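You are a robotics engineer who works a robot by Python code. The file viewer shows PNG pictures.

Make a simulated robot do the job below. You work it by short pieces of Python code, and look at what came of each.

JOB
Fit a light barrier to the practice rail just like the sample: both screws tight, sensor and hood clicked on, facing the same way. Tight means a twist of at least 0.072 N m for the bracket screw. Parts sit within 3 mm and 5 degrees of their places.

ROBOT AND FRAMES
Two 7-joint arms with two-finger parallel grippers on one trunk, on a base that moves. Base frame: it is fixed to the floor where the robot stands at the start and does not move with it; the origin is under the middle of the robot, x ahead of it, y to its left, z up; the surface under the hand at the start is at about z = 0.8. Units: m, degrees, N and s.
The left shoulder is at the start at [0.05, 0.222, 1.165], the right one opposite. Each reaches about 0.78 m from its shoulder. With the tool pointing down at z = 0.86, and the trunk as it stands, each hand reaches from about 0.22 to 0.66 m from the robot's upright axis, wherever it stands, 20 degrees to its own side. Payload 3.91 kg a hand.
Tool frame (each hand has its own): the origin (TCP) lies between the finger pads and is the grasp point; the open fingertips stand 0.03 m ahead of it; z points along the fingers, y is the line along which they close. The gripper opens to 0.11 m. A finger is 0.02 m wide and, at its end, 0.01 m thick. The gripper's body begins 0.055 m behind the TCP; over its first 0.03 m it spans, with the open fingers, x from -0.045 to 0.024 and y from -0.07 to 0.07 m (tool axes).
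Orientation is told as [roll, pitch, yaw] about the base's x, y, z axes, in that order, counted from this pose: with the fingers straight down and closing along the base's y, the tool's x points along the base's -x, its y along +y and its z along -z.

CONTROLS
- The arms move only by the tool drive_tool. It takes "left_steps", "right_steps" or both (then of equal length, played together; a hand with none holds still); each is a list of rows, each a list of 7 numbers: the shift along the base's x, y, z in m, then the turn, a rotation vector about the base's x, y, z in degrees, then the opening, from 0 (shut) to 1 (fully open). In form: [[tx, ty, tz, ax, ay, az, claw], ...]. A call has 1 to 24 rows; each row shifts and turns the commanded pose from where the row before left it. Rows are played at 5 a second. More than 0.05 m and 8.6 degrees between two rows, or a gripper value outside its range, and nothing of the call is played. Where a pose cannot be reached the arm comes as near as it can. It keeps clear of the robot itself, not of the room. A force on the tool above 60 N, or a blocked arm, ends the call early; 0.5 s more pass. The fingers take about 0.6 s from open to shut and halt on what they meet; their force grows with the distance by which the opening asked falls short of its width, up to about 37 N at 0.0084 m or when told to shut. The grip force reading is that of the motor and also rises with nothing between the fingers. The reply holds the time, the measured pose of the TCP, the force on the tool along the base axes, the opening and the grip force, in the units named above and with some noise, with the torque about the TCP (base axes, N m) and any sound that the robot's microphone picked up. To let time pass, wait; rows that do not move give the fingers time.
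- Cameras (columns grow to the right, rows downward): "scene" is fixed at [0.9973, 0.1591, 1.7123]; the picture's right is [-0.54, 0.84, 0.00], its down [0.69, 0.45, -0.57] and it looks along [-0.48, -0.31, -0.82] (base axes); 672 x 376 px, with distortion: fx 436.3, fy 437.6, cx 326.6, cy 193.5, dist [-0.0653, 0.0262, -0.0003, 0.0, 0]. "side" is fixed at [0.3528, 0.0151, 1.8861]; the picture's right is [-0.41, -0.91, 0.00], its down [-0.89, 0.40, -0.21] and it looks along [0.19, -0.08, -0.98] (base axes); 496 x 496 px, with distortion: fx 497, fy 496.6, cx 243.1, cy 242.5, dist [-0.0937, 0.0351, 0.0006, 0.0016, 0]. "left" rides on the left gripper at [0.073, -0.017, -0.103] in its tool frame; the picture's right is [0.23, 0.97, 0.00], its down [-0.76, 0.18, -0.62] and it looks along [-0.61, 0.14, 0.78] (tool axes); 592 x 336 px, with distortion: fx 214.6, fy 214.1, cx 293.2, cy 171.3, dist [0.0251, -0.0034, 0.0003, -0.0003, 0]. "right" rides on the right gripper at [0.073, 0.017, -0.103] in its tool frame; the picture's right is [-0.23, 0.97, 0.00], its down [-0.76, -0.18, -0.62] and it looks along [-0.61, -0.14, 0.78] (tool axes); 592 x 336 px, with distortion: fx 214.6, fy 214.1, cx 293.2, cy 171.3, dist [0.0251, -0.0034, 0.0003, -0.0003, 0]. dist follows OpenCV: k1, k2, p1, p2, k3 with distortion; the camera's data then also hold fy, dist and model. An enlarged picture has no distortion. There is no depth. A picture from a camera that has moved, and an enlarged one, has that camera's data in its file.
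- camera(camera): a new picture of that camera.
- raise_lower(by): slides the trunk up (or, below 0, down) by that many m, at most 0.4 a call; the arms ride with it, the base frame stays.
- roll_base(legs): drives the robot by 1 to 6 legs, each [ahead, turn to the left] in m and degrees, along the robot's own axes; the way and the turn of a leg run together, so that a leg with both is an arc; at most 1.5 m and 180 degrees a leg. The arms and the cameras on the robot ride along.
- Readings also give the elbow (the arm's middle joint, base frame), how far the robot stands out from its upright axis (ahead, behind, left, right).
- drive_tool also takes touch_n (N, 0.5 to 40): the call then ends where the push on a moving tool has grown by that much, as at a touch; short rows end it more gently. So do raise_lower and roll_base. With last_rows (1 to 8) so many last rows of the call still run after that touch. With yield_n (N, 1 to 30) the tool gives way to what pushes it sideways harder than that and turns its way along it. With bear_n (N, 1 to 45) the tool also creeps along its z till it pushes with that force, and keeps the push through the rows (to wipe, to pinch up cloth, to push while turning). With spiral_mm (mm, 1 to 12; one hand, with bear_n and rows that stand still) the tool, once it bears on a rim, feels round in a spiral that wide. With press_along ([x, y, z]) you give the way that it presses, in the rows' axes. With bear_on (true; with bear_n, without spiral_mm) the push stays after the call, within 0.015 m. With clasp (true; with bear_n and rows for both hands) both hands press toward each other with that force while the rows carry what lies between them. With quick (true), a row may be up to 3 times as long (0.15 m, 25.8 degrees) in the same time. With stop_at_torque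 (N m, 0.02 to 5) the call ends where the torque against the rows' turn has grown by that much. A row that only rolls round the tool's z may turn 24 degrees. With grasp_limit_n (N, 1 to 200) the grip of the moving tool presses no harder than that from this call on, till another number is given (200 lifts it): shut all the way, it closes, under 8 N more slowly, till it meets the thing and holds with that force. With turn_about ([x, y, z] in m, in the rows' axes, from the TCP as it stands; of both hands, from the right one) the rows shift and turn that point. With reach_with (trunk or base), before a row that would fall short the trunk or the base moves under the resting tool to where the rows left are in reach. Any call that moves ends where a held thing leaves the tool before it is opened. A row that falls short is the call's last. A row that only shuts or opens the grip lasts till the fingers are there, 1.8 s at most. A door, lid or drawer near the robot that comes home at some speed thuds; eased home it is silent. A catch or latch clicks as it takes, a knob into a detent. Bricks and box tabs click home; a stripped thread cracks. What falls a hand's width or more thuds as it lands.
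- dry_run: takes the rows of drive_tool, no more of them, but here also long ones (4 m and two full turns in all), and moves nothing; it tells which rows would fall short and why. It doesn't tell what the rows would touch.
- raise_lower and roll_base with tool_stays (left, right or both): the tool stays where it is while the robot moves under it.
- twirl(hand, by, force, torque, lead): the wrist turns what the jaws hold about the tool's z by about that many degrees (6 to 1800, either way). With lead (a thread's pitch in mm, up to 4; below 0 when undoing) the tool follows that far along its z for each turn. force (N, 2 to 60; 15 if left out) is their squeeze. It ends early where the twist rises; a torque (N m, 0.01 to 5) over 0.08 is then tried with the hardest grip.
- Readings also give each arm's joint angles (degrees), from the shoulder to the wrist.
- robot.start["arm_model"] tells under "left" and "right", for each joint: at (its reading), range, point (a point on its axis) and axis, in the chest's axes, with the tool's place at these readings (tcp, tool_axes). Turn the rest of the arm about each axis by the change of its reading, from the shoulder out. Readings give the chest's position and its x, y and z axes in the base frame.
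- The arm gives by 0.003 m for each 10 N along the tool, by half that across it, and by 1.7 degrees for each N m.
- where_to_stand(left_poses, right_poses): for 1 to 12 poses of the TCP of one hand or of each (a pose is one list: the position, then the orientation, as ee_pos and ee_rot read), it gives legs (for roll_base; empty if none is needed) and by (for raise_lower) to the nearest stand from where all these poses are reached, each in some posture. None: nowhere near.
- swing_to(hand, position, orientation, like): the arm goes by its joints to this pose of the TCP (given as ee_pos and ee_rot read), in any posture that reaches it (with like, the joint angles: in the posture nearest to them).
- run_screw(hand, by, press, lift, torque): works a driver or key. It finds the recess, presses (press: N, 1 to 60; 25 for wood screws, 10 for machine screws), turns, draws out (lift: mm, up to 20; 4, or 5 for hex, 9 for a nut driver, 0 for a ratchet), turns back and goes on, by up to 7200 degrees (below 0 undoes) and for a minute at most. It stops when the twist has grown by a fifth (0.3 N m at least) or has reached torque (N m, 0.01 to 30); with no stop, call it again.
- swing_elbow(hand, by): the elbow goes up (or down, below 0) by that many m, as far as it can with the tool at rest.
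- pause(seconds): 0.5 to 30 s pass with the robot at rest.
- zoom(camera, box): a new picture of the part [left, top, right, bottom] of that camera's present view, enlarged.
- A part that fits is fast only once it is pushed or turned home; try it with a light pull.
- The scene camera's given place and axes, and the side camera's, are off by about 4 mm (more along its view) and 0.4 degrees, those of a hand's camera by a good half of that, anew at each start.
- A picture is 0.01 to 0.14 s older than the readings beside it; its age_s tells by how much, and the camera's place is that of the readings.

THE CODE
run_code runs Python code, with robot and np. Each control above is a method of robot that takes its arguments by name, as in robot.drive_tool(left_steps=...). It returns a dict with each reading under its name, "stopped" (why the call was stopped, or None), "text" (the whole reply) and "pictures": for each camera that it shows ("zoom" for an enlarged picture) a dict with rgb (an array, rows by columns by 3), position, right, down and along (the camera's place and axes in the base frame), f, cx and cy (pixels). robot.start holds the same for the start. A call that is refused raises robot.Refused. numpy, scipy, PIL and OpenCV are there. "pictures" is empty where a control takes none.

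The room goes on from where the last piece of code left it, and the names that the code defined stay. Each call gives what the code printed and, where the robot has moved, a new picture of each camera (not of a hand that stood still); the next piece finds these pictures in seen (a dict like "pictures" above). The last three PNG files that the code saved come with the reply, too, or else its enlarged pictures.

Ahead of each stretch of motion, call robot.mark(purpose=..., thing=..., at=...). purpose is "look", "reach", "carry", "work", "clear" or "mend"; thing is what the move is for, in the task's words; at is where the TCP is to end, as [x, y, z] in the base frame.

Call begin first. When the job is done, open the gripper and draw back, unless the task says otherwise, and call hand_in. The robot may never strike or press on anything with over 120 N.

Request:
begin()

```text
The code runs in /workdir/runs/start0.
time_s: 0.0
left_ee_pos: [0.3965, 0.0744, 1.1469]
left_ee_rot: [0.0, 0.0, 0.1]
left_contact_force: [0.3, 0.2, -0.3]
left_wrist_torque: [0.0, -0.06, 0.02]
left_finger_gap: 0.1099
left_finger_force: 0.2
left_joint angles: [114.4, 27.2, -87.4, 98.0, -66.3, 100.1, -106.4]
left_elbow: [0.2982, 0.3395, 1.2792]
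right_ee_pos: [0.3744, -0.2751, 1.1321]
right_ee_rot: [0.0, 0.0, 0.0]
right_contact_force: [0.0, -0.3, -0.6]
right_wrist_torque: [0.0, -0.02, 0.01]
right_finger_gap: 0.1099
right_finger_force: 0.1
right_joint angles: [-22.7, 129.4, 36.0, 111.0, -54.0, 83.7, -140.9]
right_elbow: [0.14, -0.4447, 1.341]
trunk travel left (down, up): [-0.407, 0.076]
robot x, y, heading: [0.0017, -0.0005, 0.2]
stands out: [0.442, 0.293, 0.398, 0.52]
chest position: [0.0003, 0.001, 1.1641]
chest axes: [[1.0, 0.0, 0.0], [0.0, 1.0, 0.0], [0.0, 0.0, 1.0]]
at 0 s; pictures: scene, right, left, side
```

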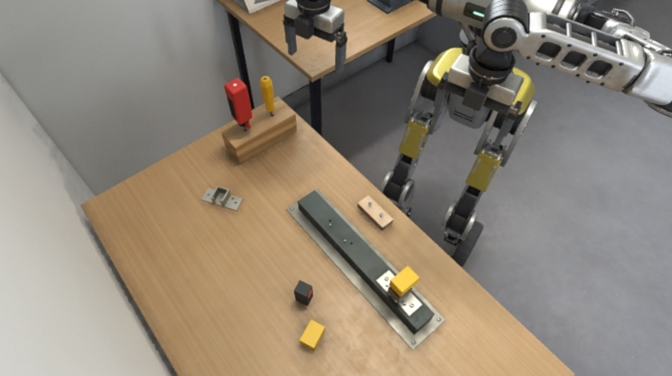

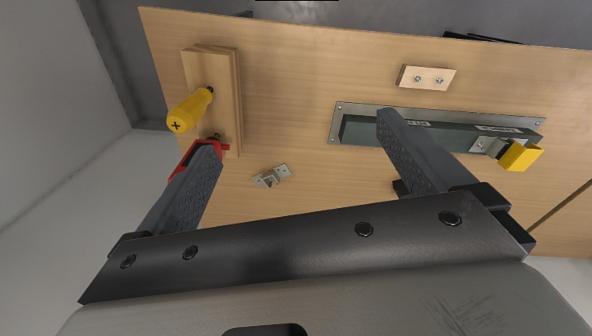

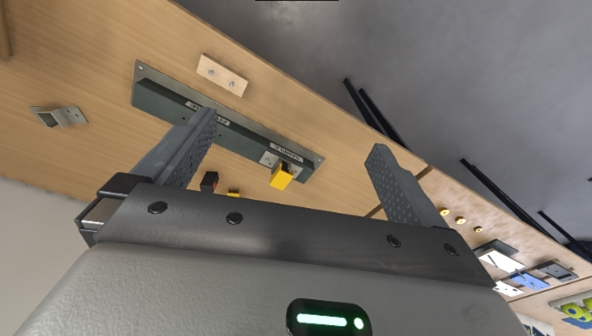

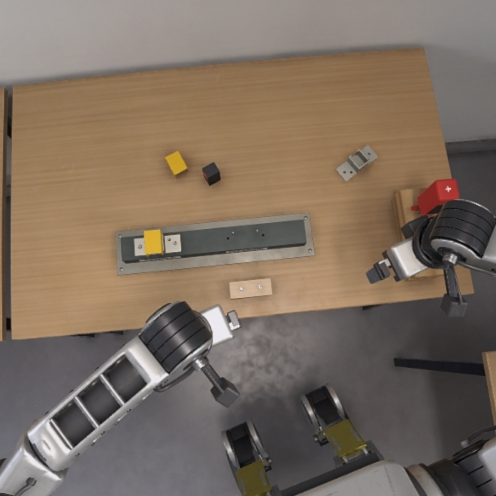

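```python
import cv2, json
from PIL import Image
print(robot.start.keys())
for k,v in robot.start['pictures'].items():
    print(k,{a:(b if a!='rgb' else b.shape) for a,b in v.items()})
print(robot.start['arm_model'])
print(robot.start['text'])
def zoom(cam,box,name=None):
    r=robot.zoom(camera=cam,box=list(box))
    p=r['pictures']['zoom']
    if name: Image.fromarray(p['rgb']).save(name+'.png')
    return p
z1=zoom('scene',[365,250,445,330],'z1')
print({a:(b if a!='rgb' else b.shape) for a,b in z1.items()})
z2=zoom('scene',[190,165,255,230],'z2')
z3=zoom('scene',[270,275,350,355],'z3')
```

```text
dict_keys(['stopped', 'text', 'time_s', 'left_ee_pos', 'left_ee_rot', 'left_contact_force', 'left_wrist_torque', 'left_finger_gap', 'left_finger_force', 'left_joint angles', 'left_elbow', 'right_ee_pos', 'right_ee_rot', 'right_contact_force', 'right_wrist_torque', 'right_finger_gap', 'right_finger_force', 'right_joint angles', 'right_elbow', 'trunk travel left (down, up)', 'robot x, y, heading', 'stands out', 'chest position', 'chest axes', 'pictures', 'arm_model'])
scene {'position': array([0.9973, 0.1591, 1.7123]), 'right': array([-0.5438,  0.8392,  0.    ]), 'down': array([ 0.6917,  0.4482, -0.5663]), 'along': array([-0.4753, -0.308 , -0.8242]), 'f': 436.3, 'cx': 326.6, 'cy': 193.5, 'fy': 437.6, 'dist': array([-0.0653,  0.0262, -0.0003,  0.    ,  0.    ]), 'model': 'radial', 'age_s': 0.109, 'rgb': (376, 672, 3)}
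right {'position': array([ 0.301 , -0.2595,  1.2345]), 'right': array([ 2.281e-01,  9.736e-01, -7.000e-04]), 'down': array([ 0.7613, -0.1779,  0.6235]), 'along': array([ 0.6069, -0.1428, -0.7818]), 'f': 214.6, 'cx': 293.2, 'cy': 171.3, 'fy': 214.1, 'dist': array([ 0.0251, -0.0034,  0.0003, -0.0003,  0.    ]), 'model': 'radial', 'age_s': 0.039, 'rgb': (336, 592, 3)}
left {'position': array([0.3239, 0.0582, 1.2494]), 'right': array([-2.306e-01,  9.731e-01, -8.000e-04]), 'down': array([0.7613, 0.1808, 0.6227]), 'along': array([ 0.6061,  0.143 , -0.7825]), 'f': 214.6, 'cx': 293.2, 'cy': 171.3, 'fy': 214.1, 'dist': array([ 0.0251, -0.0034,  0.0003, -0.0003,  0.    ]), 'model': 'radial', 'age_s': 0.038, 'rgb': (336, 592, 3)}
side {'position': array([0.3528, 0.0151, 1.8861]), 'right': array([-0.4053, -0.9142,  0.    ]), 'down': array([-0.8947,  0.3967, -0.2053]), 'along': array([ 0.1877, -0.0832, -0.9787]), 'f': 497.0, 'cx': 243.1, 'cy': 242.5, 'fy': 496.6, 'dist': array([-0.0937,  0.0351,  0.0006,  0.0016,  0.    ]), 'model': 'radial', 'age_s': 0.098, 'rgb': (496, 496, 3)}
{'left': {'at': [114.36, 27.18, -87.38, 98.05, -66.32, 100.11, -106.39], 'range': [[-66.0, 170.0], [-23.0, 147.0], [-147.0, 147.0], [2.0, 144.0], [-164.0, 164.0], [-115.0, 115.0], [-172.0, 172.0]], 'point': [[0.05, 0.1578, 0.0], [0.05, 0.2222, 0.0], [0.1223, 0.263, 0.0328], [0.2991, 0.3404, 0.1138], [0.342, 0.26, 0.138], [0.3968, 0.0751, 0.1725], [0.3968, 0.0751, 0.1175]], 'axis': [[0.0, -1.0, 0.0], [-0.4125, 0.0, 0.9109], [-0.8103, -0.4568, -0.367], [0.4311, -0.0406, -0.9014], [-0.2795, 0.9438, -0.1762], [0.9588, 0.284, 0.0003], [-0.0004, 0.0006, 1.0]], 'slides': [False, False, False, False, False, False, False], 'tcp': [0.3968, 0.075, -0.0175], 'tool_axes': [[-1.0, -0.0019, -0.0004], [-0.0019, 1.0, -0.0006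], [0.0004, -0.0006, -1.0]]}, 'right': {'at': [-22.65, 129.37, 36.03, 111.04, -53.96, 83.72, -140.95], 'range': [[-66.0, 170.0], [-23.0, 147.0], [-147.0, 147.0], [2.0, 144.0], [-164.0, 164.0], [-115.0, 115.0], [-172.0, 172.0]], 'point': [[0.05, -0.1578, 0.0], [0.05, -0.2222, 0.0], [0.0718, -0.2913, 0.0523], [0.1411, -0.4449, 0.1764], [0.2235, -0.3989, 0.178], [0.3747, -0.2764, 0.1566], [0.3748, -0.2764, 0.1016]], 'axis': [[0.0, -1.0, 0.0], [-0.9228, 0.0, 0.3852], [0.2443, -0.7731, 0.5853], [-0.3019, 0.513, 0.8036], [0.7723, 0.6258, -0.1093], [-0.6296, 0.7769, -0.0004], [0.0004, -0.0003, -1.0]], 'slides': [False, False, False, False, False, False, False], 'tcp': [0.3748, -0.2764, -0.0334], 'tool_axes': [[-1.0, 0.0006, -0.0004], [0.0006, 1.0, -0.0003], [0.0004, -0.0003, -1.0]]}}
time_s: 0.0
left_ee_pos: [0.3965, 0.0744, 1.1469]
left_ee_rot: [0.0, 0.0, 0.1]
left_contact_force: [0.3, 0.2, -0.3]
left_wrist_torque: [0.0, -0.06, 0.02]
left_finger_gap: 0.1099
left_finger_force: 0.2
left_joint angles: [114.4, 27.2, -87.4, 98.0, -66.3, 100.1, -106.4]
left_elbow: [0.2982, 0.3395, 1.2792]
right_ee_pos: [0.3744, -0.2751, 1.1321]
right_ee_rot: [0.0, 0.0, 0.0]
right_contact_force: [0.0, -0.3, -0.6]
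right_wrist_torque: [0.0, -0.02, 0.01]
right_finger_gap: 0.1099
right_finger_force: 0.1
right_joint angles: [-22.7, 129.4, 36.0, 111.0, -54.0, 83.7, -140.9]
right_elbow: [0.14, -0.4447, 1.341]
trunk travel left (down, up): [-0.407, 0.076]
robot x, y, heading: [0.0017, -0.0005, 0.2]
stands out: [0.442, 0.293, 0.398, 0.52]
chest position: [0.0003, 0.001, 1.1641]
chest axes: [[1.0, 0.0, 0.0], [0.0, 1.0, 0.0], [0.0, 0.0, 1.0]]
{'position': array([0.9973, 0.1591, 1.7123]), 'right': array([-0.5438,  0.8392,  0.    ]), 'down': array([ 0.6917,  0.4482, -0.5663]), 'along': array([-0.4753, -0.308 , -0.8242]), 'f': 2029.4, 'cx': -31.9, 'cy': -262.7, 'age_s': 0.109, 'rgb': (378, 672, 3)}
at 0 s; pictures: z1.png, z2.png, z3.png
```

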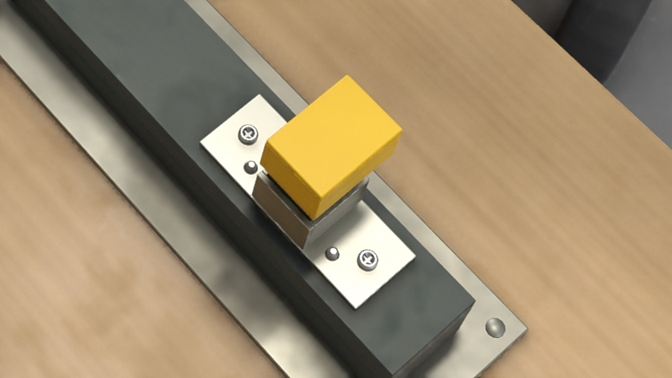

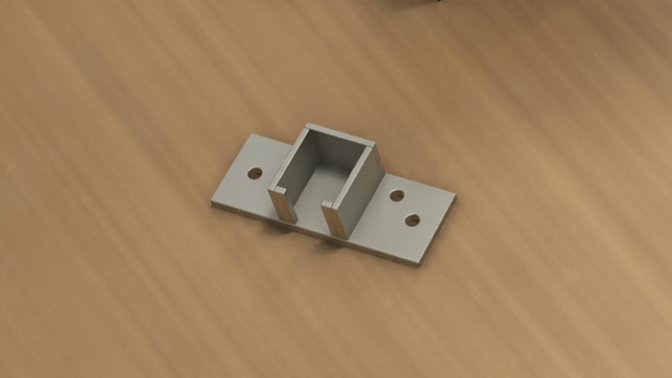

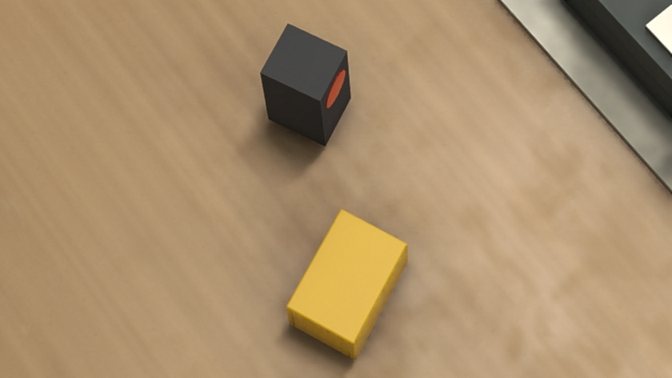

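```python
z4=zoom('scene',[300,200,380,270],'z4')
z5=zoom('scene',[345,185,405,240],'z5')
z6=zoom('scene',[200,65,320,170],'z6')
```

```text
at 0 s; pictures: z4.png, z5.png, z6.png
```

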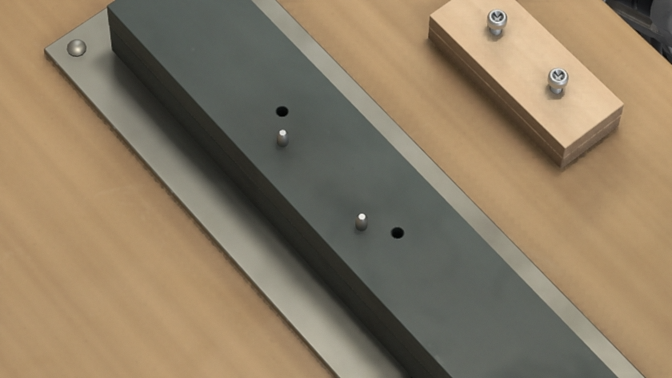

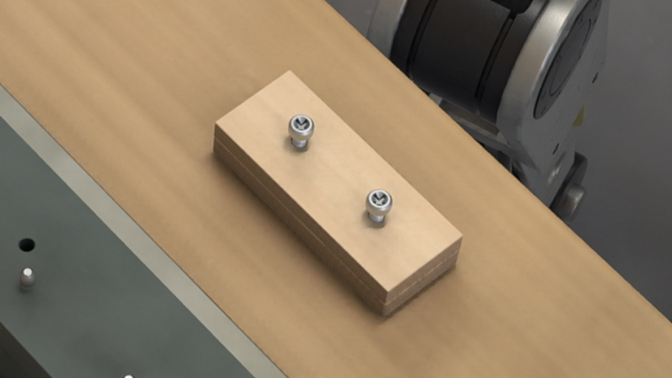

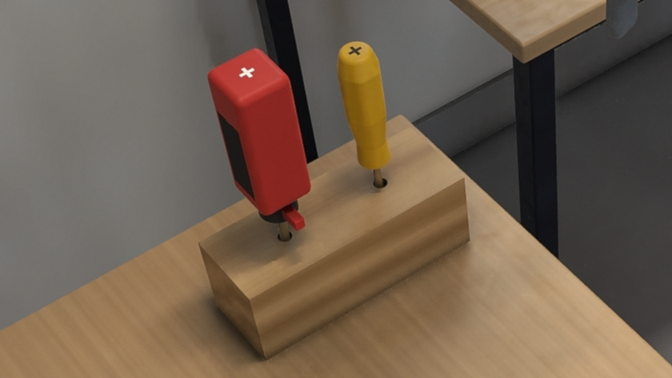

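```python
s1=zoom('side',[115,200,200,285],'s1')
s2=zoom('side',[205,215,290,300],'s2')
s3=zoom('side',[315,120,400,205],'s3')
```

```text
at 0 s; pictures: s1.png, s2.png, s3.png
```

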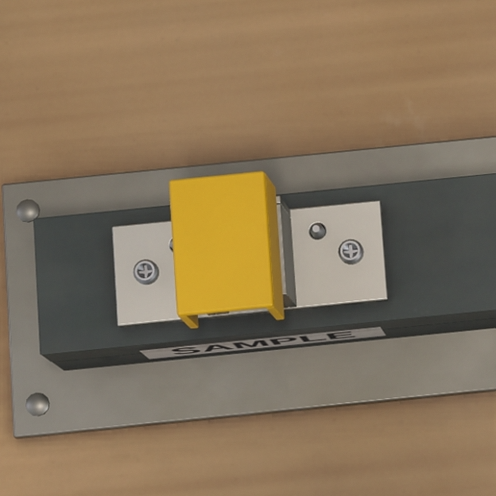

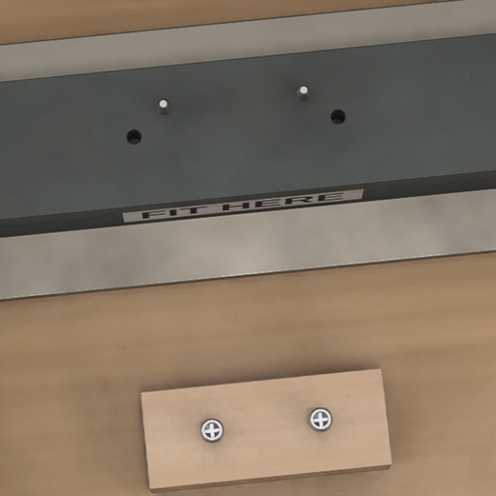

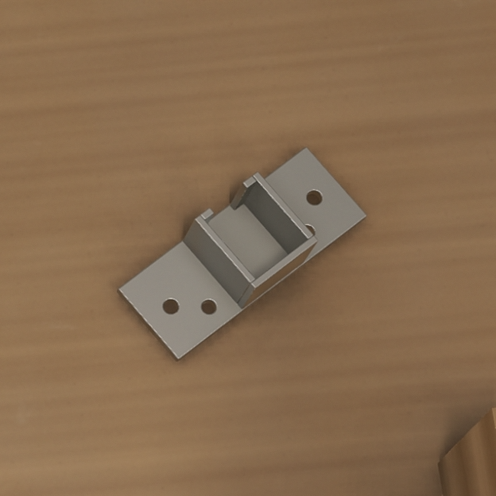

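```python
r1=zoom('right',[455,115,555,180],'r1')
l1=zoom('left',[230,130,330,200],'l1')
r2=zoom('right',[140,40,300,190],'r2')
```

```text
at 0 s; pictures: r1.png, l1.png, r2.png
```

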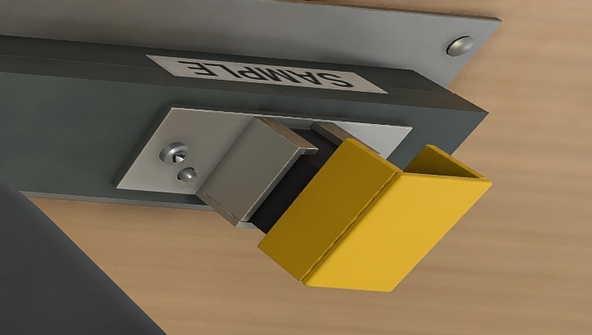

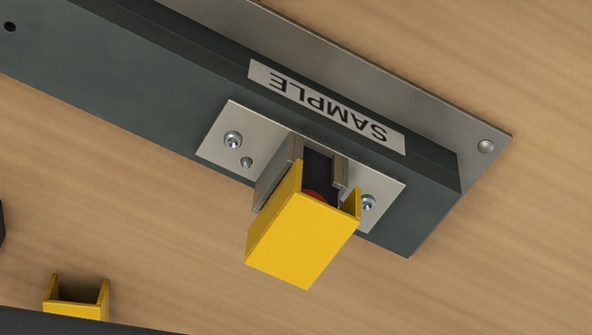

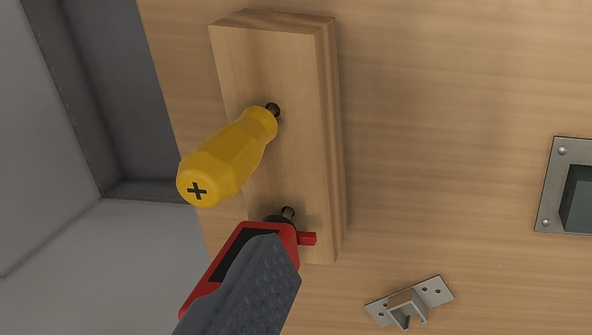

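```python
s4=zoom('side',[150,125,235,210],'s4')
l2=zoom('left',[175,155,275,212],'l2')
s5=zoom('side',[380,160,480,260],'s5')
```

```text
at 0 s; pictures: s4.png, l2.png, s5.png
```

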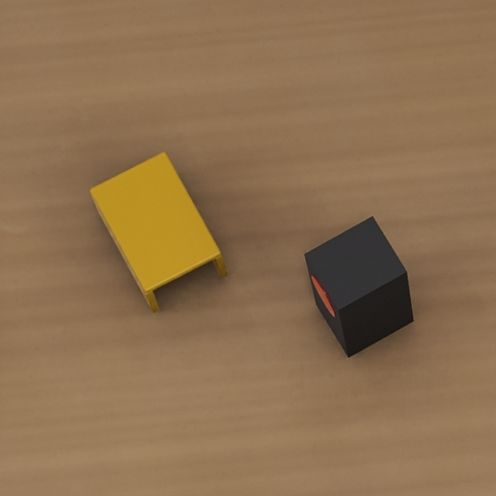

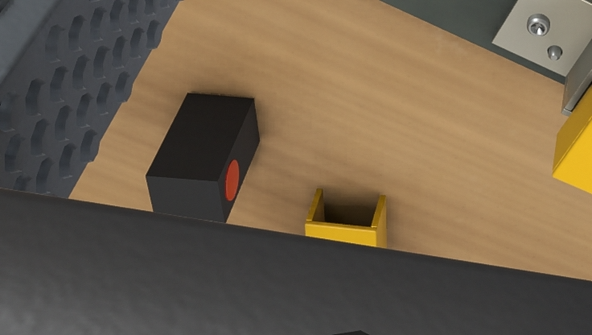

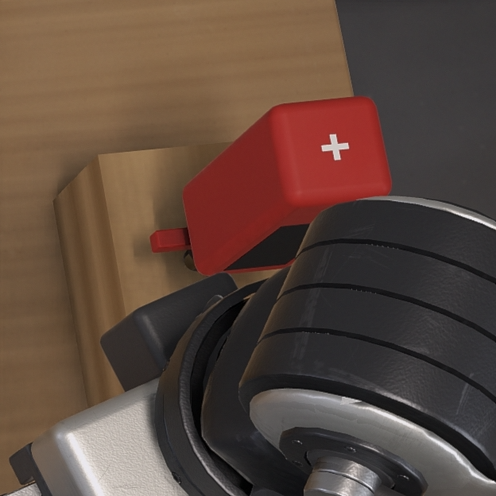

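```python
from scipy.spatial.transform import Rotation as Rot
from scipy.optimize import least_squares
np.set_printoptions(precision=4,suppress=True,linewidth=150)
def camR(p):
    M=np.array([p['right'],p['down'],p['along']],float).T
    U,S,Vt=np.linalg.svd(M); return U@Vt
def norm_pt(p,uv):
    f=p['f']; fy=p.get('fy',f)
    if 'dist' in p and p['dist'] is not None:
        K=np.array([[f,0,p['cx']],[0,fy,p['cy']],[0,0,1.]])
        q=cv2.undistortPoints(np.array([[uv]],float),K,np.array(p['dist'],float))[0,0]
        return np.array([q[0],q[1],1.])
    return np.array([(uv[0]-p['cx'])/f,(uv[1]-p['cy'])/fy,1.])
def ray(p,uv):
    d=camR(p)@norm_pt(p,uv); return np.array(p['position'],float), d/np.linalg.norm(d)
def onz(p,uv,z):
    o,d=ray(p,uv); return o+d*(z-o[2])/d[2]
def tri(obs):
    A=np.zeros((3,3));b=np.zeros(3);rs=[]
    for p,uv in obs:
        o,d=ray(p,uv);M=np.eye(3)-np.outer(d,d);A+=M;b+=M@o;rs.append((o,M))
    x=np.linalg.solve(A,b)
    return x,[round(float(np.linalg.norm(M@(x-o)))*1000,2) for o,M in rs]
def proj(p,X):
    q=camR(p).T@(np.array(X)-p['position'])
    x,y=q[0]/q[2],q[1]/q[2]
    if 'dist' in p and p['dist'] is not None:
        k1,k2,p1,p2,k3=p['dist'];r2=x*x+y*y;s=1+k1*r2+k2*r2*r2+k3*r2**3
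        x,y=x*s+2*p1*x*y+p2*(r2+2*x*x), y*s+p1*(r2+2*y*y)+2*p2*x*y
    return np.array([x*p['f']+p['cx'],y*p.get('fy',p['f'])+p['cy']])
print('holeR',tri([(z4,(282,111.5)),(s2,(338,117))]))
print('holeL',tri([(z4,(397.5,233)),(s2,(134,137))]))
print('pinR',tri([(z4,(282.5,133)),(s2,(303.5,90))]))
print('pinL',tri([(z4,(362,217)),(s2,(163,103.5))]))
print('screwR',tri([(z5,(301,124)),(s2,(320.5,419))]))
print('screwL',tri([(z5,(379,199)),(s2,(212,430))]))
r3=zoom('right',[320,50,470,160],'r3')
l3=zoom('left',[120,45,270,150],'l3')
r4=zoom('right',[222,148,322,205],'r4')
```

```text
holeR (array([ 0.5519, -0.1201,  0.8354]), [0.22, 0.22])
holeL (array([ 0.5756, -0.0475,  0.8355]), [0.39, 0.39])
pinR (array([ 0.5649, -0.1116,  0.8434]), [0.23, 0.23])
pinL (array([ 0.5812, -0.0619,  0.8437]), [0.37, 0.37])
screwR (array([ 0.4527, -0.0685,  0.8262]), [0.2, 0.2])
screwL (array([ 0.4651, -0.0303,  0.8262]), [0.28, 0.28])
at 0 s; pictures: r3.png, l3.png, r4.png
```

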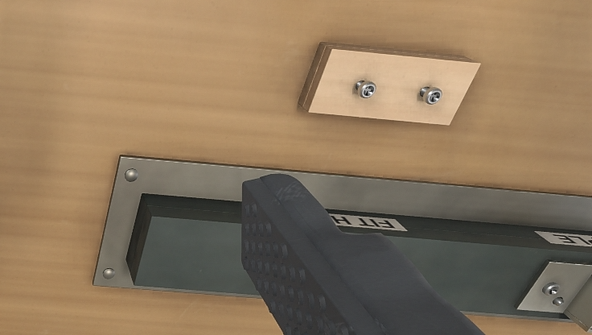

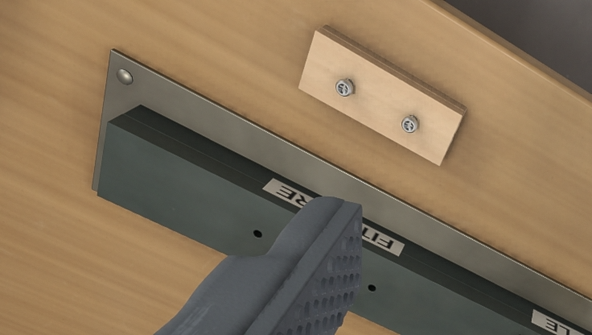

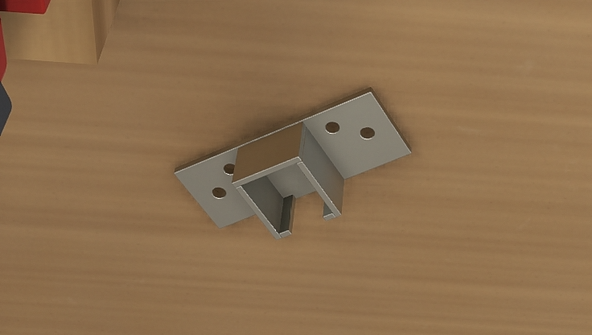

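```python
def crop(p,c,half,scale,name=None,marks=None,gamma=1.0):
    img=p['rgb'] if isinstance(p,dict) else p
    hx,hy=(half,half) if np.isscalar(half) else half
    x0,y0=c[0]-hx,c[1]-hy
    M=np.array([[scale,0,-x0*scale],[0,scale,-y0*scale]],float)
    out=cv2.warpAffine(img,M,(int(2*hx*scale),int(2*hy*scale)),flags=cv2.INTER_CUBIC)
    if gamma!=1: out=(255*(out/255.)**gamma).astype(np.uint8)
    if marks is not None:
        for m in marks:
            q=((np.array(m)-[x0,y0])*scale)
            cv2.drawMarker(out,(int(round(q[0])),int(round(q[1]))),(0,255,0),cv2.MARKER_CROSS,9,1)
    if name: Image.fromarray(out).save(name+'.png')
    return out
z7=zoom('scene',[190,72,302,135])
z8=zoom('scene',[195,100,307,163])
r5=zoom('right',[165,115,264,171])
crop(z7,(336,189),(220,189),2.5,'a1',gamma=.8)
crop(z8,(336,150),(160,130),3,'a2',gamma=.8)
crop(r5,(296,168),(200,167),2.5,'a3',gamma=.8);
```

```text
at 0 s; pictures: a1.png, a2.png, a3.png
```

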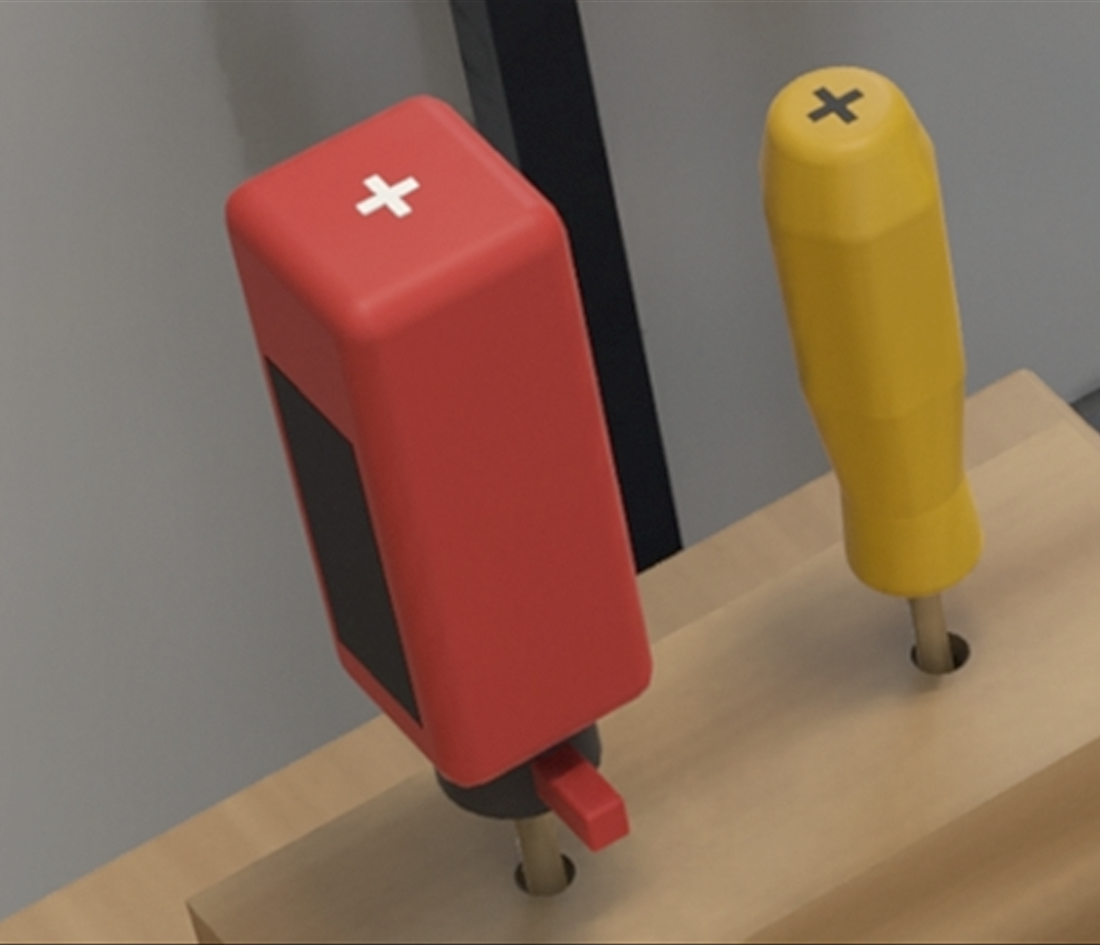

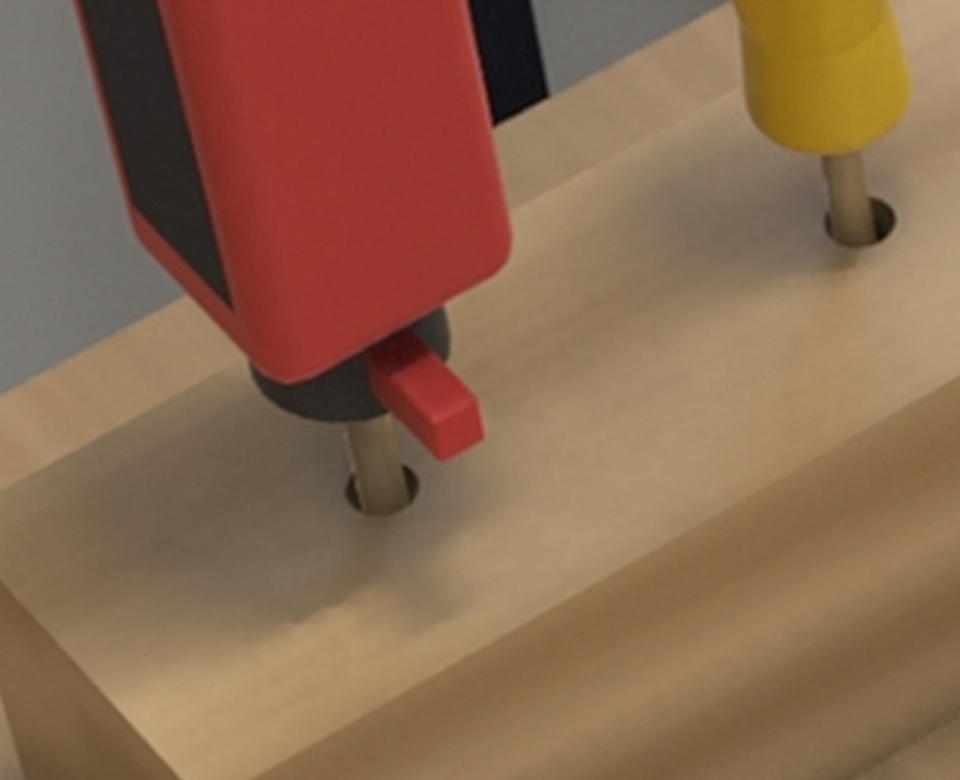

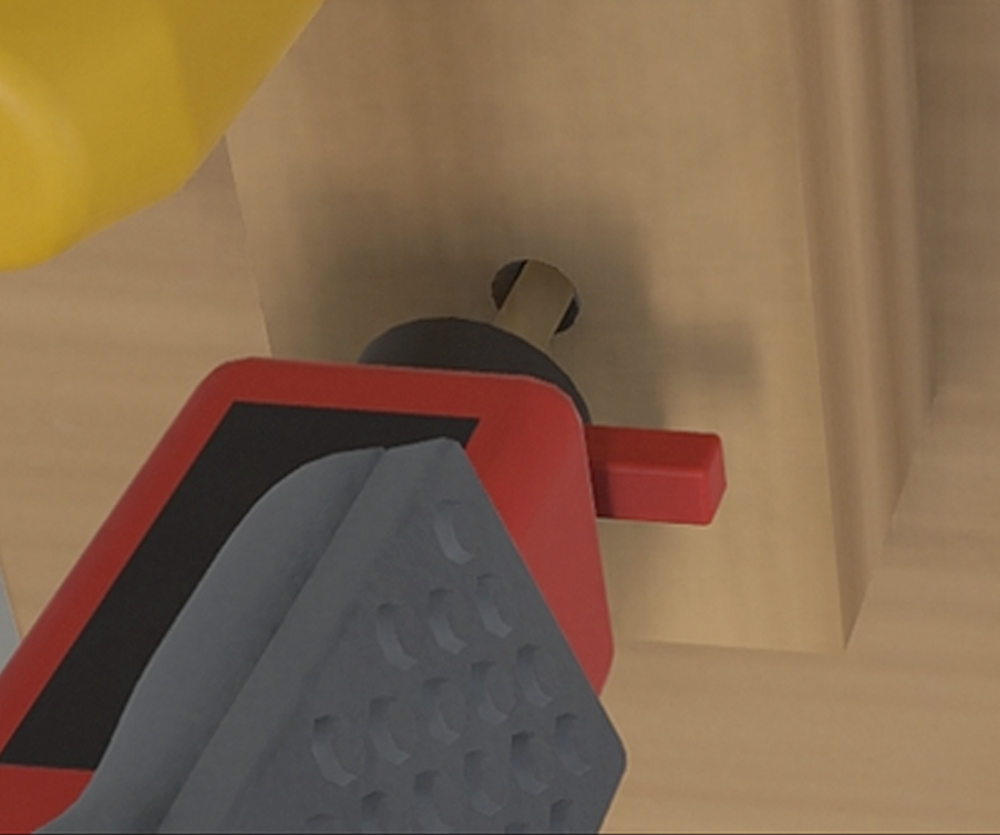

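```python
SZ={'scene':(672,376),'side':(496,496),'left':(592,336),'right':(592,336)}
cur={k:v for k,v in robot.start['pictures'].items()}
def refresh(cam):
    cur[cam]=robot.camera(camera=cam)['pictures'][cam]; cur[cam]['cam']=cam; return cur[cam]
def zat(cam,X,k=6,fresh=False):
    if fresh: refresh(cam)
    c=proj(cur[cam],X);W,H=SZ[cam];w,h=W/k,H/k
    x0=min(max(c[0]-w/2,0),W-w);y0=min(max(c[1]-h/2,0),H-h)
    p=robot.zoom(camera=cam,box=[int(round(x0)),int(round(y0)),int(round(x0+w)),int(round(y0+h))])['pictures']['zoom'];p['cam']=cam
    return p
for n,c in dict(z1='scene',z2='scene',z3='scene',z4='scene',z5='scene',z6='scene',z7='scene',z8='scene',s1='side',s2='side',s3='side',s4='side',s5='side',r1='right',r2='right',r3='right',r4='right',r5='right',l1='left',l2='left',l3='left').items(): globals()[n]['cam']=c
rough={
'holeR':[(z4,(282,111.5)),(s2,(338,117)),(l3,(257.5,234))],
'holeL':[(z4,(397.5,233)),(s2,(134,137)),(l3,(372,288))],
'screwR':[(z5,(301,124)),(s2,(320.5,419)),(l3,(343,89)),(r3,(368,91))],
'screwL':[(z5,(379,199)),(s2,(212,430)),(l3,(409,126)),(r3,(434,97))],
'blkFR':[(z5,(216,122)),(s2,(381,369)),(l3,(299,88)),(r3,(308,111))],
'blkFL':[(z5,(387,292)),(s2,(141,392)),(l3,(441,166)),(r3,(449,125))],
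'blkNR':[(z5,(290,70)),(s2,(391,464)),(l3,(316,30)),(r3,(332,48))],
'blkNL':[(z5,(462,237)),(s2,(149,488)),(l3,(463,114)),(r3,(481,63))],
'bS1':[(z2,(413,220)),(s3,(171,306)),(r4,(367.5,133))],
'bP1':[(z2,(397,195.5)),(s3,(208.5,306.5)),(r4,(332.5,127.5))],
'bS2':[(z2,(255,173)),(s3,(314,197.5)),(r4,(219,193))],
'bC1':[(z2,(419,262)),(s3,(118,290)),(r4,(411,152))],
'bC2':[(z2,(456,193)),(s3,(178,358)),(r4,(371,91))],
'bC3':[(z2,(251,133)),(s3,(366,215)),(r4,(175,172))],
'bC4':[(z2,(211,201)),(s3,(305,148)),(r4,(221,228))],
'smpNR':[(z1,(260,94)),(s1,(387,298)),(r1,(171,107)),(l1,(229,99))],
'smpFR':[(z1,(200,142)),(s1,(379,201)),(r1,(116,188)),(l1,(195,154))],
'smpNL':[(z1,(415,256)),(s1,(118,325)),(r1,(412,127)),(l1,(406,184))],
'shFR':[(z1,(268,138)),(s1,(263,172)),(r1,(305,286)),(l1,(246,262))],
'shFL':[(z1,(322,195)),(s1,(169,181)),(r1,(391,292)),(l1,(307,290))],
'shNL':[(z1,(403,129)),(s1,(178,316)),(r1,(493,183)),(l1,(360,222))],
'shNR':[(z1,(347,75)),(s1,(273,306)),(r1,(403,173)),(l1,(298,193))],
}
P0={}
for k,v in rough.items():
    P0[k],e=tri(v);print(k,P0[k],e)
```

```text
holeR [ 0.5546 -0.117   0.8419] [1.01, 4.56, 4.65]
holeL [ 0.5777 -0.045   0.842 ] [1.04, 4.14, 4.04]
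screwR [ 0.4574 -0.0669  0.8325] [0.8, 5.37, 4.08, 4.15]
screwL [ 0.4696 -0.029   0.8329] [0.64, 5.26, 3.78, 4.15]
blkFR [ 0.4662 -0.0957  0.821 ] [1.0, 5.34, 4.56, 4.02]
blkFL [ 0.4941 -0.0108  0.8218] [0.38, 5.14, 3.88, 4.24]
blkNR [ 0.4326 -0.0847  0.821 ] [1.05, 5.11, 4.18, 3.73]
blkNL [0.4602 0.0002 0.8213] [0.34, 4.75, 2.83, 3.96]
bS1 [ 0.6206 -0.3566  0.8075] [3.02, 4.14, 4.19]
bP1 [ 0.6144 -0.3705  0.8073] [2.91, 4.17, 4.2]
bS2 [ 0.6387 -0.4301  0.8074] [3.15, 4.2, 4.21]
bC1 [ 0.6355 -0.3408  0.807 ] [2.83, 4.22, 4.27]
bC2 [ 0.5997 -0.3498  0.8071] [2.63, 3.9, 3.9]
bC3 [ 0.6234 -0.4459  0.8068] [2.83, 4.01, 3.74]
bC4 [ 0.6596 -0.4366  0.8067] [3.21, 4.44, 4.2]
smpNR [0.5927 0.0565 0.847 ] [0.95, 4.34, 4.9, 2.91]
smpFR [0.6281 0.0451 0.8471] [0.78, 4.63, 5.27, 3.17]
smpNL [0.6232 0.1506 0.8471] [0.99, 4.07, 5.08, 2.44]
shFR [0.6375 0.0765 0.9085] [0.64, 3.91, 6.01, 3.81]
shFL [0.6476 0.1074 0.909 ] [0.68, 3.74, 5.5, 3.0]
shNL [0.6022 0.1223 0.9086] [1.09, 4.25, 5.33, 2.24]
shNR [0.5923 0.0916 0.9079] [0.6, 4.45, 4.61, 3.42]
at 0 s; pictures: none, as the robot has not moved
```

```python
CAMS=['scene','side','left','right']
cal={c:np.zeros(6) for c in CAMS}   # dt (cam frame, m), dr (cam frame, rad)
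def cpose(p,cal_=None):
    c=(cal_ or cal)[p['cam']];R=p.setdefault('_R',camR(p))
    o=np.array(p['position'],float)+R@c[:3]; R2=R@Rot.from_rotvec(c[3:]).as_matrix()
    return o,R2
def ray(p,uv):
    o,R=cpose(p);d=R@norm_pt(p,uv);return o,d/np.linalg.norm(d)
def proj(p,X):
    o,R=cpose(p);q=(np.array(X,float)-o)@R
    x,y=q[...,0]/q[...,2],q[...,1]/q[...,2]
    if 'dist' in p and p['dist'] is not None:
        k1,k2,p1,p2,k3=p['dist'];r2=x*x+y*y;s=1+k1*r2+k2*r2*r2+k3*r2**3
        x,y=x*s+2*p1*x*y+p2*(r2+2*x*x), y*s+p1*(r2+2*y*y)+2*p2*x*y
    return np.stack([x*p['f']+p['cx'],y*p.get('fy',p['f'])+p['cy']],-1)
for c in CAMS: cur[c]['cam']=c
SIG={'scene':np.r_[.0025,.0025,.005,[np.radians(.25)]*3],'side':np.r_[.0025,.0025,.005,[np.radians(.25)]*3],
     'left':np.r_[.0014,.0014,.0028,[np.radians(.14)]*3],'right':np.r_[.0014,.0014,.0028,[np.radians(.14)]*3]}
def BA(obs,extra=None,pxs=1.0,verbose=True):
    names=list(obs);X0=np.array([tri(obs[n])[0] for n in names])
    O=[(i,p,norm_pt(p,uv)[:2]) for i,n in enumerate(names) for p,uv in obs[n]]
    def res(v):
        c={k:v[6*i:6*i+6]*SIG[k] for i,k in enumerate(CAMS)};X=X0+v[24:].reshape(-1,3)*.001
        cache={};r=[v[:24]]
        for i,p,m in O:
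            if id(p) not in cache: cache[id(p)]=cpose(p,c)
            o,R=cache[id(p)];q=(X[i]-o)@R
            s=np.hypot(pxs/p['f'],p.get('noise',0)/q[2])
            r.append((q[:2]/q[2]-m)/s)
        if extra: r.append(np.array(extra(dict(zip(names,X)),c)))
        return np.concatenate(r)
    v0=np.r_[np.concatenate([cal[k]/SIG[k] for k in CAMS]),np.zeros(X0.size)]
    s=least_squares(res,v0,method='lm')
    for i,k in enumerate(CAMS): cal[k]=s.x[6*i:6*i+6]*SIG[k]
    X=X0+s.x[24:].reshape(-1,3)*.001
    C=np.linalg.inv(s.jac.T@s.jac);sd=np.sqrt(np.diag(C))
    if verbose:
        for i,k in enumerate(CAMS): print(k,cal[k][:3]*1000,np.degrees(cal[k][3:]))
        for i,n in enumerate(names): print(n,X[i],'sd',sd[24+3*i:27+3*i].round(2),tri(obs[n])[1])
    return dict(zip(names,X))
def flat(P,c):
    r=[]
    for g in (['bS1','bP1','bS2','bC1','bC2','bC3','bC4'],['blkFR','blkFL','blkNR','blkNL'],['smpNR','smpFR','smpNL'],['holeR','holeL']):
        z=np.array([P[n][2] for n in g]);r+=list((z-z.mean())/.0002)
    return r
P=BA(rough,flat)
```

```text
scene [-0.4342  1.0057 -4.2764] [-0.0719 -0.1354  0.0435]
side [-0.0452 -2.1934 -0.9782] [ 0.1984 -0.1885 -0.1608]
left [-1.6022  0.1173 -5.1084] [-0.0914 -0.127   0.1983]
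right [ 1.6265 -1.7588  1.4824] [ 0.0768  0.0089 -0.2449]
holeR [ 0.5583 -0.119   0.8402] sd [1.7  1.2  2.45] [0.12, 0.27, 0.19]
holeL [ 0.5818 -0.0466  0.8402] sd [1.75 1.2  2.45] [0.09, 0.21, 0.16]
screwR [ 0.4592 -0.0679  0.8302] sd [1.54 1.17 2.53] [0.08, 0.16, 0.18, 0.15]
screwL [ 0.4715 -0.0298  0.8302] sd [1.56 1.19 2.52] [0.08, 0.1, 0.24, 0.15]
blkFR [ 0.4681 -0.0968  0.8188] sd [1.57 1.18 2.54] [0.19, 0.12, 0.33, 0.32]
blkFL [ 0.4962 -0.0116  0.8188] sd [1.61 1.22 2.54] [0.2, 0.36, 0.48, 0.1]
blkNR [ 0.4343 -0.0858  0.8188] sd [1.52 1.18 2.54] [0.17, 0.33, 0.21, 0.34]
blkNL [ 0.4622 -0.0004  0.8187] sd [1.56 1.23 2.54] [0.23, 0.4, 0.65, 0.39]
bS1 [ 0.6254 -0.3574  0.8037] sd [1.96 1.6  2.55] [0.18, 0.19, 0.04]
bP1 [ 0.6192 -0.3713  0.8037] sd [1.95 1.64 2.55] [0.05, 0.05, 0.08]
bS2 [ 0.6439 -0.4312  0.8037] sd [2.04 1.83 2.55] [0.16, 0.11, 0.23]
bC1 [ 0.6403 -0.3412  0.8037] sd [1.99 1.57 2.55] [0.11, 0.2, 0.09]
bC2 [ 0.6044 -0.3504  0.8037] sd [1.9  1.58 2.55] [0.16, 0.25, 0.27]
bC3 [ 0.6285 -0.4469  0.8036] sd [2.01 1.87 2.55] [0.15, 0.17, 0.29]
bC4 [ 0.6649 -0.4375  0.8036] sd [2.09 1.86 2.55] [0.17, 0.35, 0.24]
smpNR [0.5955 0.0565 0.844 ] sd [1.77 1.31 2.39] [0.33, 0.24, 0.14, 0.17]
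smpFR [0.6313 0.0451 0.844 ] sd [1.86 1.3  2.39] [0.13, 0.23, 0.11, 0.24]
smpNL [0.6263 0.1515 0.844 ] sd [1.87 1.54 2.39] [0.23, 0.1, 0.35, 0.29]
shFR [0.6408 0.0767 0.9058] sd [1.83 1.32 2.18] [0.39, 0.19, 0.72, 0.61]
shFL [0.6509 0.1079 0.9065] sd [1.86 1.39 2.19] [0.14, 0.4, 0.12, 0.3]
shNL [0.6052 0.1229 0.9059] sd [1.76 1.41 2.19] [0.25, 0.35, 0.28, 0.39]
shNR [0.5951 0.0919 0.9052] sd [1.73 1.34 2.18] [0.44, 0.5, 0.41, 0.86]
at 0 s; pictures: none, as the robot has not moved
```

```python
def T(name,obs):
    x,e=tri(obs);print(name,x,e);return x
se=[T('sensA',[(z3,(289,24)),(s4,(407,273)),(l2,(147,176))]),
T('sensB',[(z3,(347,51)),(s4,(338,309)),(l2,(218,181))]),
T('sensC',[(z3,(321,100)),(s4,(304,254))]),
T('sensD',[(z3,(261,73)),(s4,(373,217))])]
ho=[T('hoodA',[(z3,(342,209)),(s4,(220,253)),(l2,(306,223))]),
T('hoodB',[(z3,(408,244)),(s4,(145,291)),(l2,(377,230))]),
T('hoodC',[(z3,(355,343)),(s4,(90,190))]),
T('hoodD',[(z3,(287,307)),(s4,(164,152))])]
def uncrop(c,half,scale,q):
    hx,hy=(half,half) if np.isscalar(half) else half
    return (c[0]-hx+q[0]/scale,c[1]-hy+q[1]/scale)
drvtop=T('drvtop',[(z7,uncrop((336,189),(220,189),2.5,(387,196))),(s5,(335,147))])
drvhole=T('drvhole',[(z7,uncrop((336,189),(220,189),2.5,(545,874))),(r5,uncrop((296,168),(200,167),2.5,(535,297)))])
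ytop=T('ytop',[(z7,uncrop((336,189),(220,189),2.5,(835,105))),(r2,(197,190))])
yhole=T('yhole',[(z7,uncrop((336,189),(220,189),2.5,(940,653))),(r2,(273,110))])
for uv in [(13,339),(240,318),(440,298),(424,47),(14,87)]: print(uv,onz(cur['side'],uv,.8))
for uv in [(240,423),(318,388)]: print(uv,onz(cur['side'],uv,.1))
T('sockA',[(z2,(307,122)),(s3,(317,239)),(r4,(232,181))])
T('sockB',[(z2,(376,142)),(s3,(254,288)),(r4,(300,156))])
T('sockC',[(z2,(337,209)),(s3,(196,217)),(r4,(342,213))])
T('sockD',[(z2,(268,189)),(s3,(258,173)),(r4,(279,238))])
zz=zoom('scene',[340,0,672,290],'zz')
zz=zoom('side',[180,290,440,496],'zz2')
```

```text
sensA [ 0.7237 -0.0885  0.8578] [0.13, 0.42, 0.34]
sensB [ 0.7204 -0.0591  0.8578] [0.19, 0.21, 0.22]
sensC [ 0.7457 -0.0558  0.8588] [0.04, 0.04]
sensD [ 0.7495 -0.0857  0.8572] [0.01, 0.01]
hoodA [ 0.7722 -0.028   0.8245] [0.12, 0.22, 0.17]
hoodB [0.7694 0.005  0.8244] [0.18, 0.4, 0.32]
hoodC [0.8172 0.0091 0.8249] [0.13, 0.13]
hoodD [ 0.8205 -0.0239  0.8245] [0.08, 0.08]
drvtop [ 0.4645 -0.4435  1.0262] [0.27, 0.27]
drvhole [ 0.4635 -0.4445  0.8697] [0.14, 0.14]
ytop [ 0.384  -0.4217  0.9962] [0.17, 0.17]
yhole [ 0.3827 -0.418   0.8702] [0.13, 0.13]
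(13, 339) [0.5735 0.475  0.8   ]
(240, 318) [ 0.4174 -0.0027  0.8   ]
(440, 298) [ 0.2779 -0.4244  0.8   ]
(424, 47) [ 0.8452 -0.6927  0.8   ]
(14, 87) [1.1584 0.2852 0.8   ]
(240, 423) [0.1269 0.1317 0.1   ]
(318, 388) [ 0.125  -0.1648  0.1   ]
sockA [ 0.6209 -0.4147  0.8271] [0.32, 0.56, 0.5]
sockB [ 0.6129 -0.3823  0.828 ] [0.14, 0.08, 0.22]
sockC [ 0.6484 -0.3742  0.8276] [0.18, 0.78, 0.69]
sockD [ 0.6561 -0.4052  0.8275] [0.35, 0.58, 0.72]
at 0 s; pictures: zz.png, zz2.png
```

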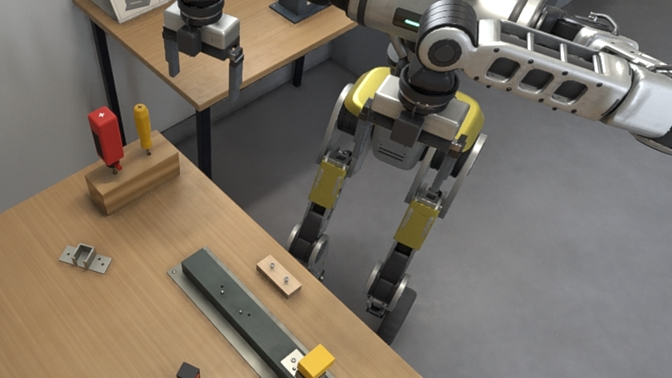

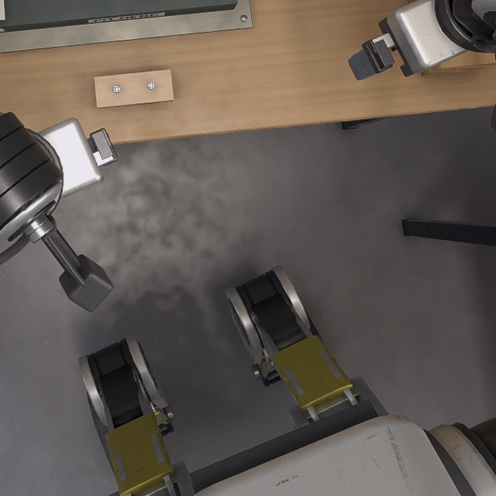

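```python
AM=robot.start['arm_model']
R0=np.diag([-1.,1,-1])
def rpy2R(r): return Rot.from_euler('xyz',r,degrees=True).as_matrix()@R0
def fk(h,q):
    m=AM[h];R=np.eye(3);t=np.zeros(3);pts=[]
    for i in range(7):
        a=np.array(m['axis'][i]);a/=np.linalg.norm(a);p=np.array(m['point'][i])
        pts.append(R@p+t)
        Ri=Rot.from_rotvec(a*np.radians(q[i]-m['at'][i])).as_matrix()
        t=t+R@(p-Ri@p);R=R@Ri
    return R@np.array(m['tcp'])+t,R@np.array(m['tool_axes']).T,pts
def ik(h,pos,rpy,q0,stand=(0,0,0,1.164)):
    Rc=Rot.from_euler('z',stand[2],degrees=True).as_matrix()
    p=Rc.T@(np.array(pos)-[stand[0],stand[1],stand[3]]);Rt=Rc.T@rpy2R(rpy)
    lo,hi=np.array(AM[h]['range']).T
    def f(q):
        t,R,_=fk(h,q);return np.r_[(t-p)*1000,Rot.from_matrix(Rt.T@R).as_rotvec()*200,(q-q0)*.01]
    s=least_squares(f,np.clip(q0,lo+.1,hi-.1),bounds=(lo,hi))
    return s.x,np.linalg.norm(s.fun[:6])
def sim(h,poses,q,start,stand):
    p0=np.array(start,float)
    for ps in poses:
        ps=np.array(ps,float);worst=0
        for s in np.linspace(0,1,9)[1:]:
            x=p0+(ps-p0)*s;q,e=ik(h,x[:3],x[3:],q,stand);worst=max(worst,e)
        print(h,ps,q.round(0),round(worst,2));p0=ps
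print('side table corner',T('c',[(cur['side'],(483,352)),(cur['scene'],(311,78))]))
Rp=[[.6345,-.394,.84,0,0,-166],[.57,-.083,.88,0,0,-18],[.4645,-.4435,.99,0,0,-108],[.4645,-.4435,1.07,0,0,-108],[.4715,-.03,1.0,0,0,-108],[.582,-.047,1.01,0,0,-108]]
Lp=[[.735,-.072,.87,0,0,96.4],[.57,-.083,.91,0,0,162],[.795,-.01,.835,0,0,5],[.57,-.083,.915,0,0,-18]]
r=robot.where_to_stand(left_poses=Lp,right_poses=Rp);print(r['text'])
st=(.177,-.028,-18,1.164)
def moved(pos): 
    return np.r_[Rot.from_euler('z',st[2],degrees=True).apply(pos)+[st[0],st[1],0],0,0,st[2]]
sim('right',Rp,np.array(AM['right']['at']),moved(robot.start['right_ee_pos']),st)
sim('left',Lp,np.array(AM['left']['at']),moved(robot.start['left_ee_pos']),st)
print(moved(robot.start['right_ee_pos']),moved(robot.start['left_ee_pos']))
```

```text
c [ 0.1341 -0.46    0.7977] [2.22, 2.22]
side table corner [ 0.1341 -0.46    0.7977]
legs: [[0.0, -33.7], [0.2704, 0.0], [0.0, 18.7]]
by: 0.0
right [   0.6345   -0.394     0.84      0.        0.     -166.    ] [-66. 147.  32.  91. -66.  37.   7.] 75.34
right [  0.57   -0.083   0.88    0.      0.    -18.   ] [-66. 147.  54. 123. -87.  38. -96.] 161.0
right [   0.4645   -0.4435    0.99      0.        0.     -108.    ] [-50. 119.  44. 112. -76.  74. -49.] 121.5
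right [   0.4645   -0.4435    1.07      0.        0.     -108.    ] [-42. 120.  49. 109. -69.  86. -51.] 0.0
right [   0.4715   -0.03      1.        0.        0.     -108.    ] [-66. 147.  75. 133. -78.  53.   6.] 132.02
right [   0.582   -0.047    1.01     0.       0.    -108.   ] [-66. 147.  73. 120. -76.  51.  -7.] 152.5
left [ 0.735 -0.072  0.87   0.     0.    96.4  ] [  88.   21. -109.   66.  -84.   72.  -21.] 0.0
left [  0.57   -0.083   0.91    0.      0.    162.   ] [  97.   26. -111.  107.  -89.   71.   80.] 0.0
left [ 0.795 -0.01   0.835  0.     0.     5.   ] [  82.   22. -106.   49.  -83.   71. -130.] 0.0
left [  0.57   -0.083   0.915   0.      0.    -18.   ] [  95.   27. -107.  108.  -90.   74. -100.] 0.0
[  0.4481  -0.4053   1.1321   0.       0.     -18.    ] [  0.5771  -0.0798   1.1469   0.       0.     -18.    ]
at 0 s; pictures: scene, side
```

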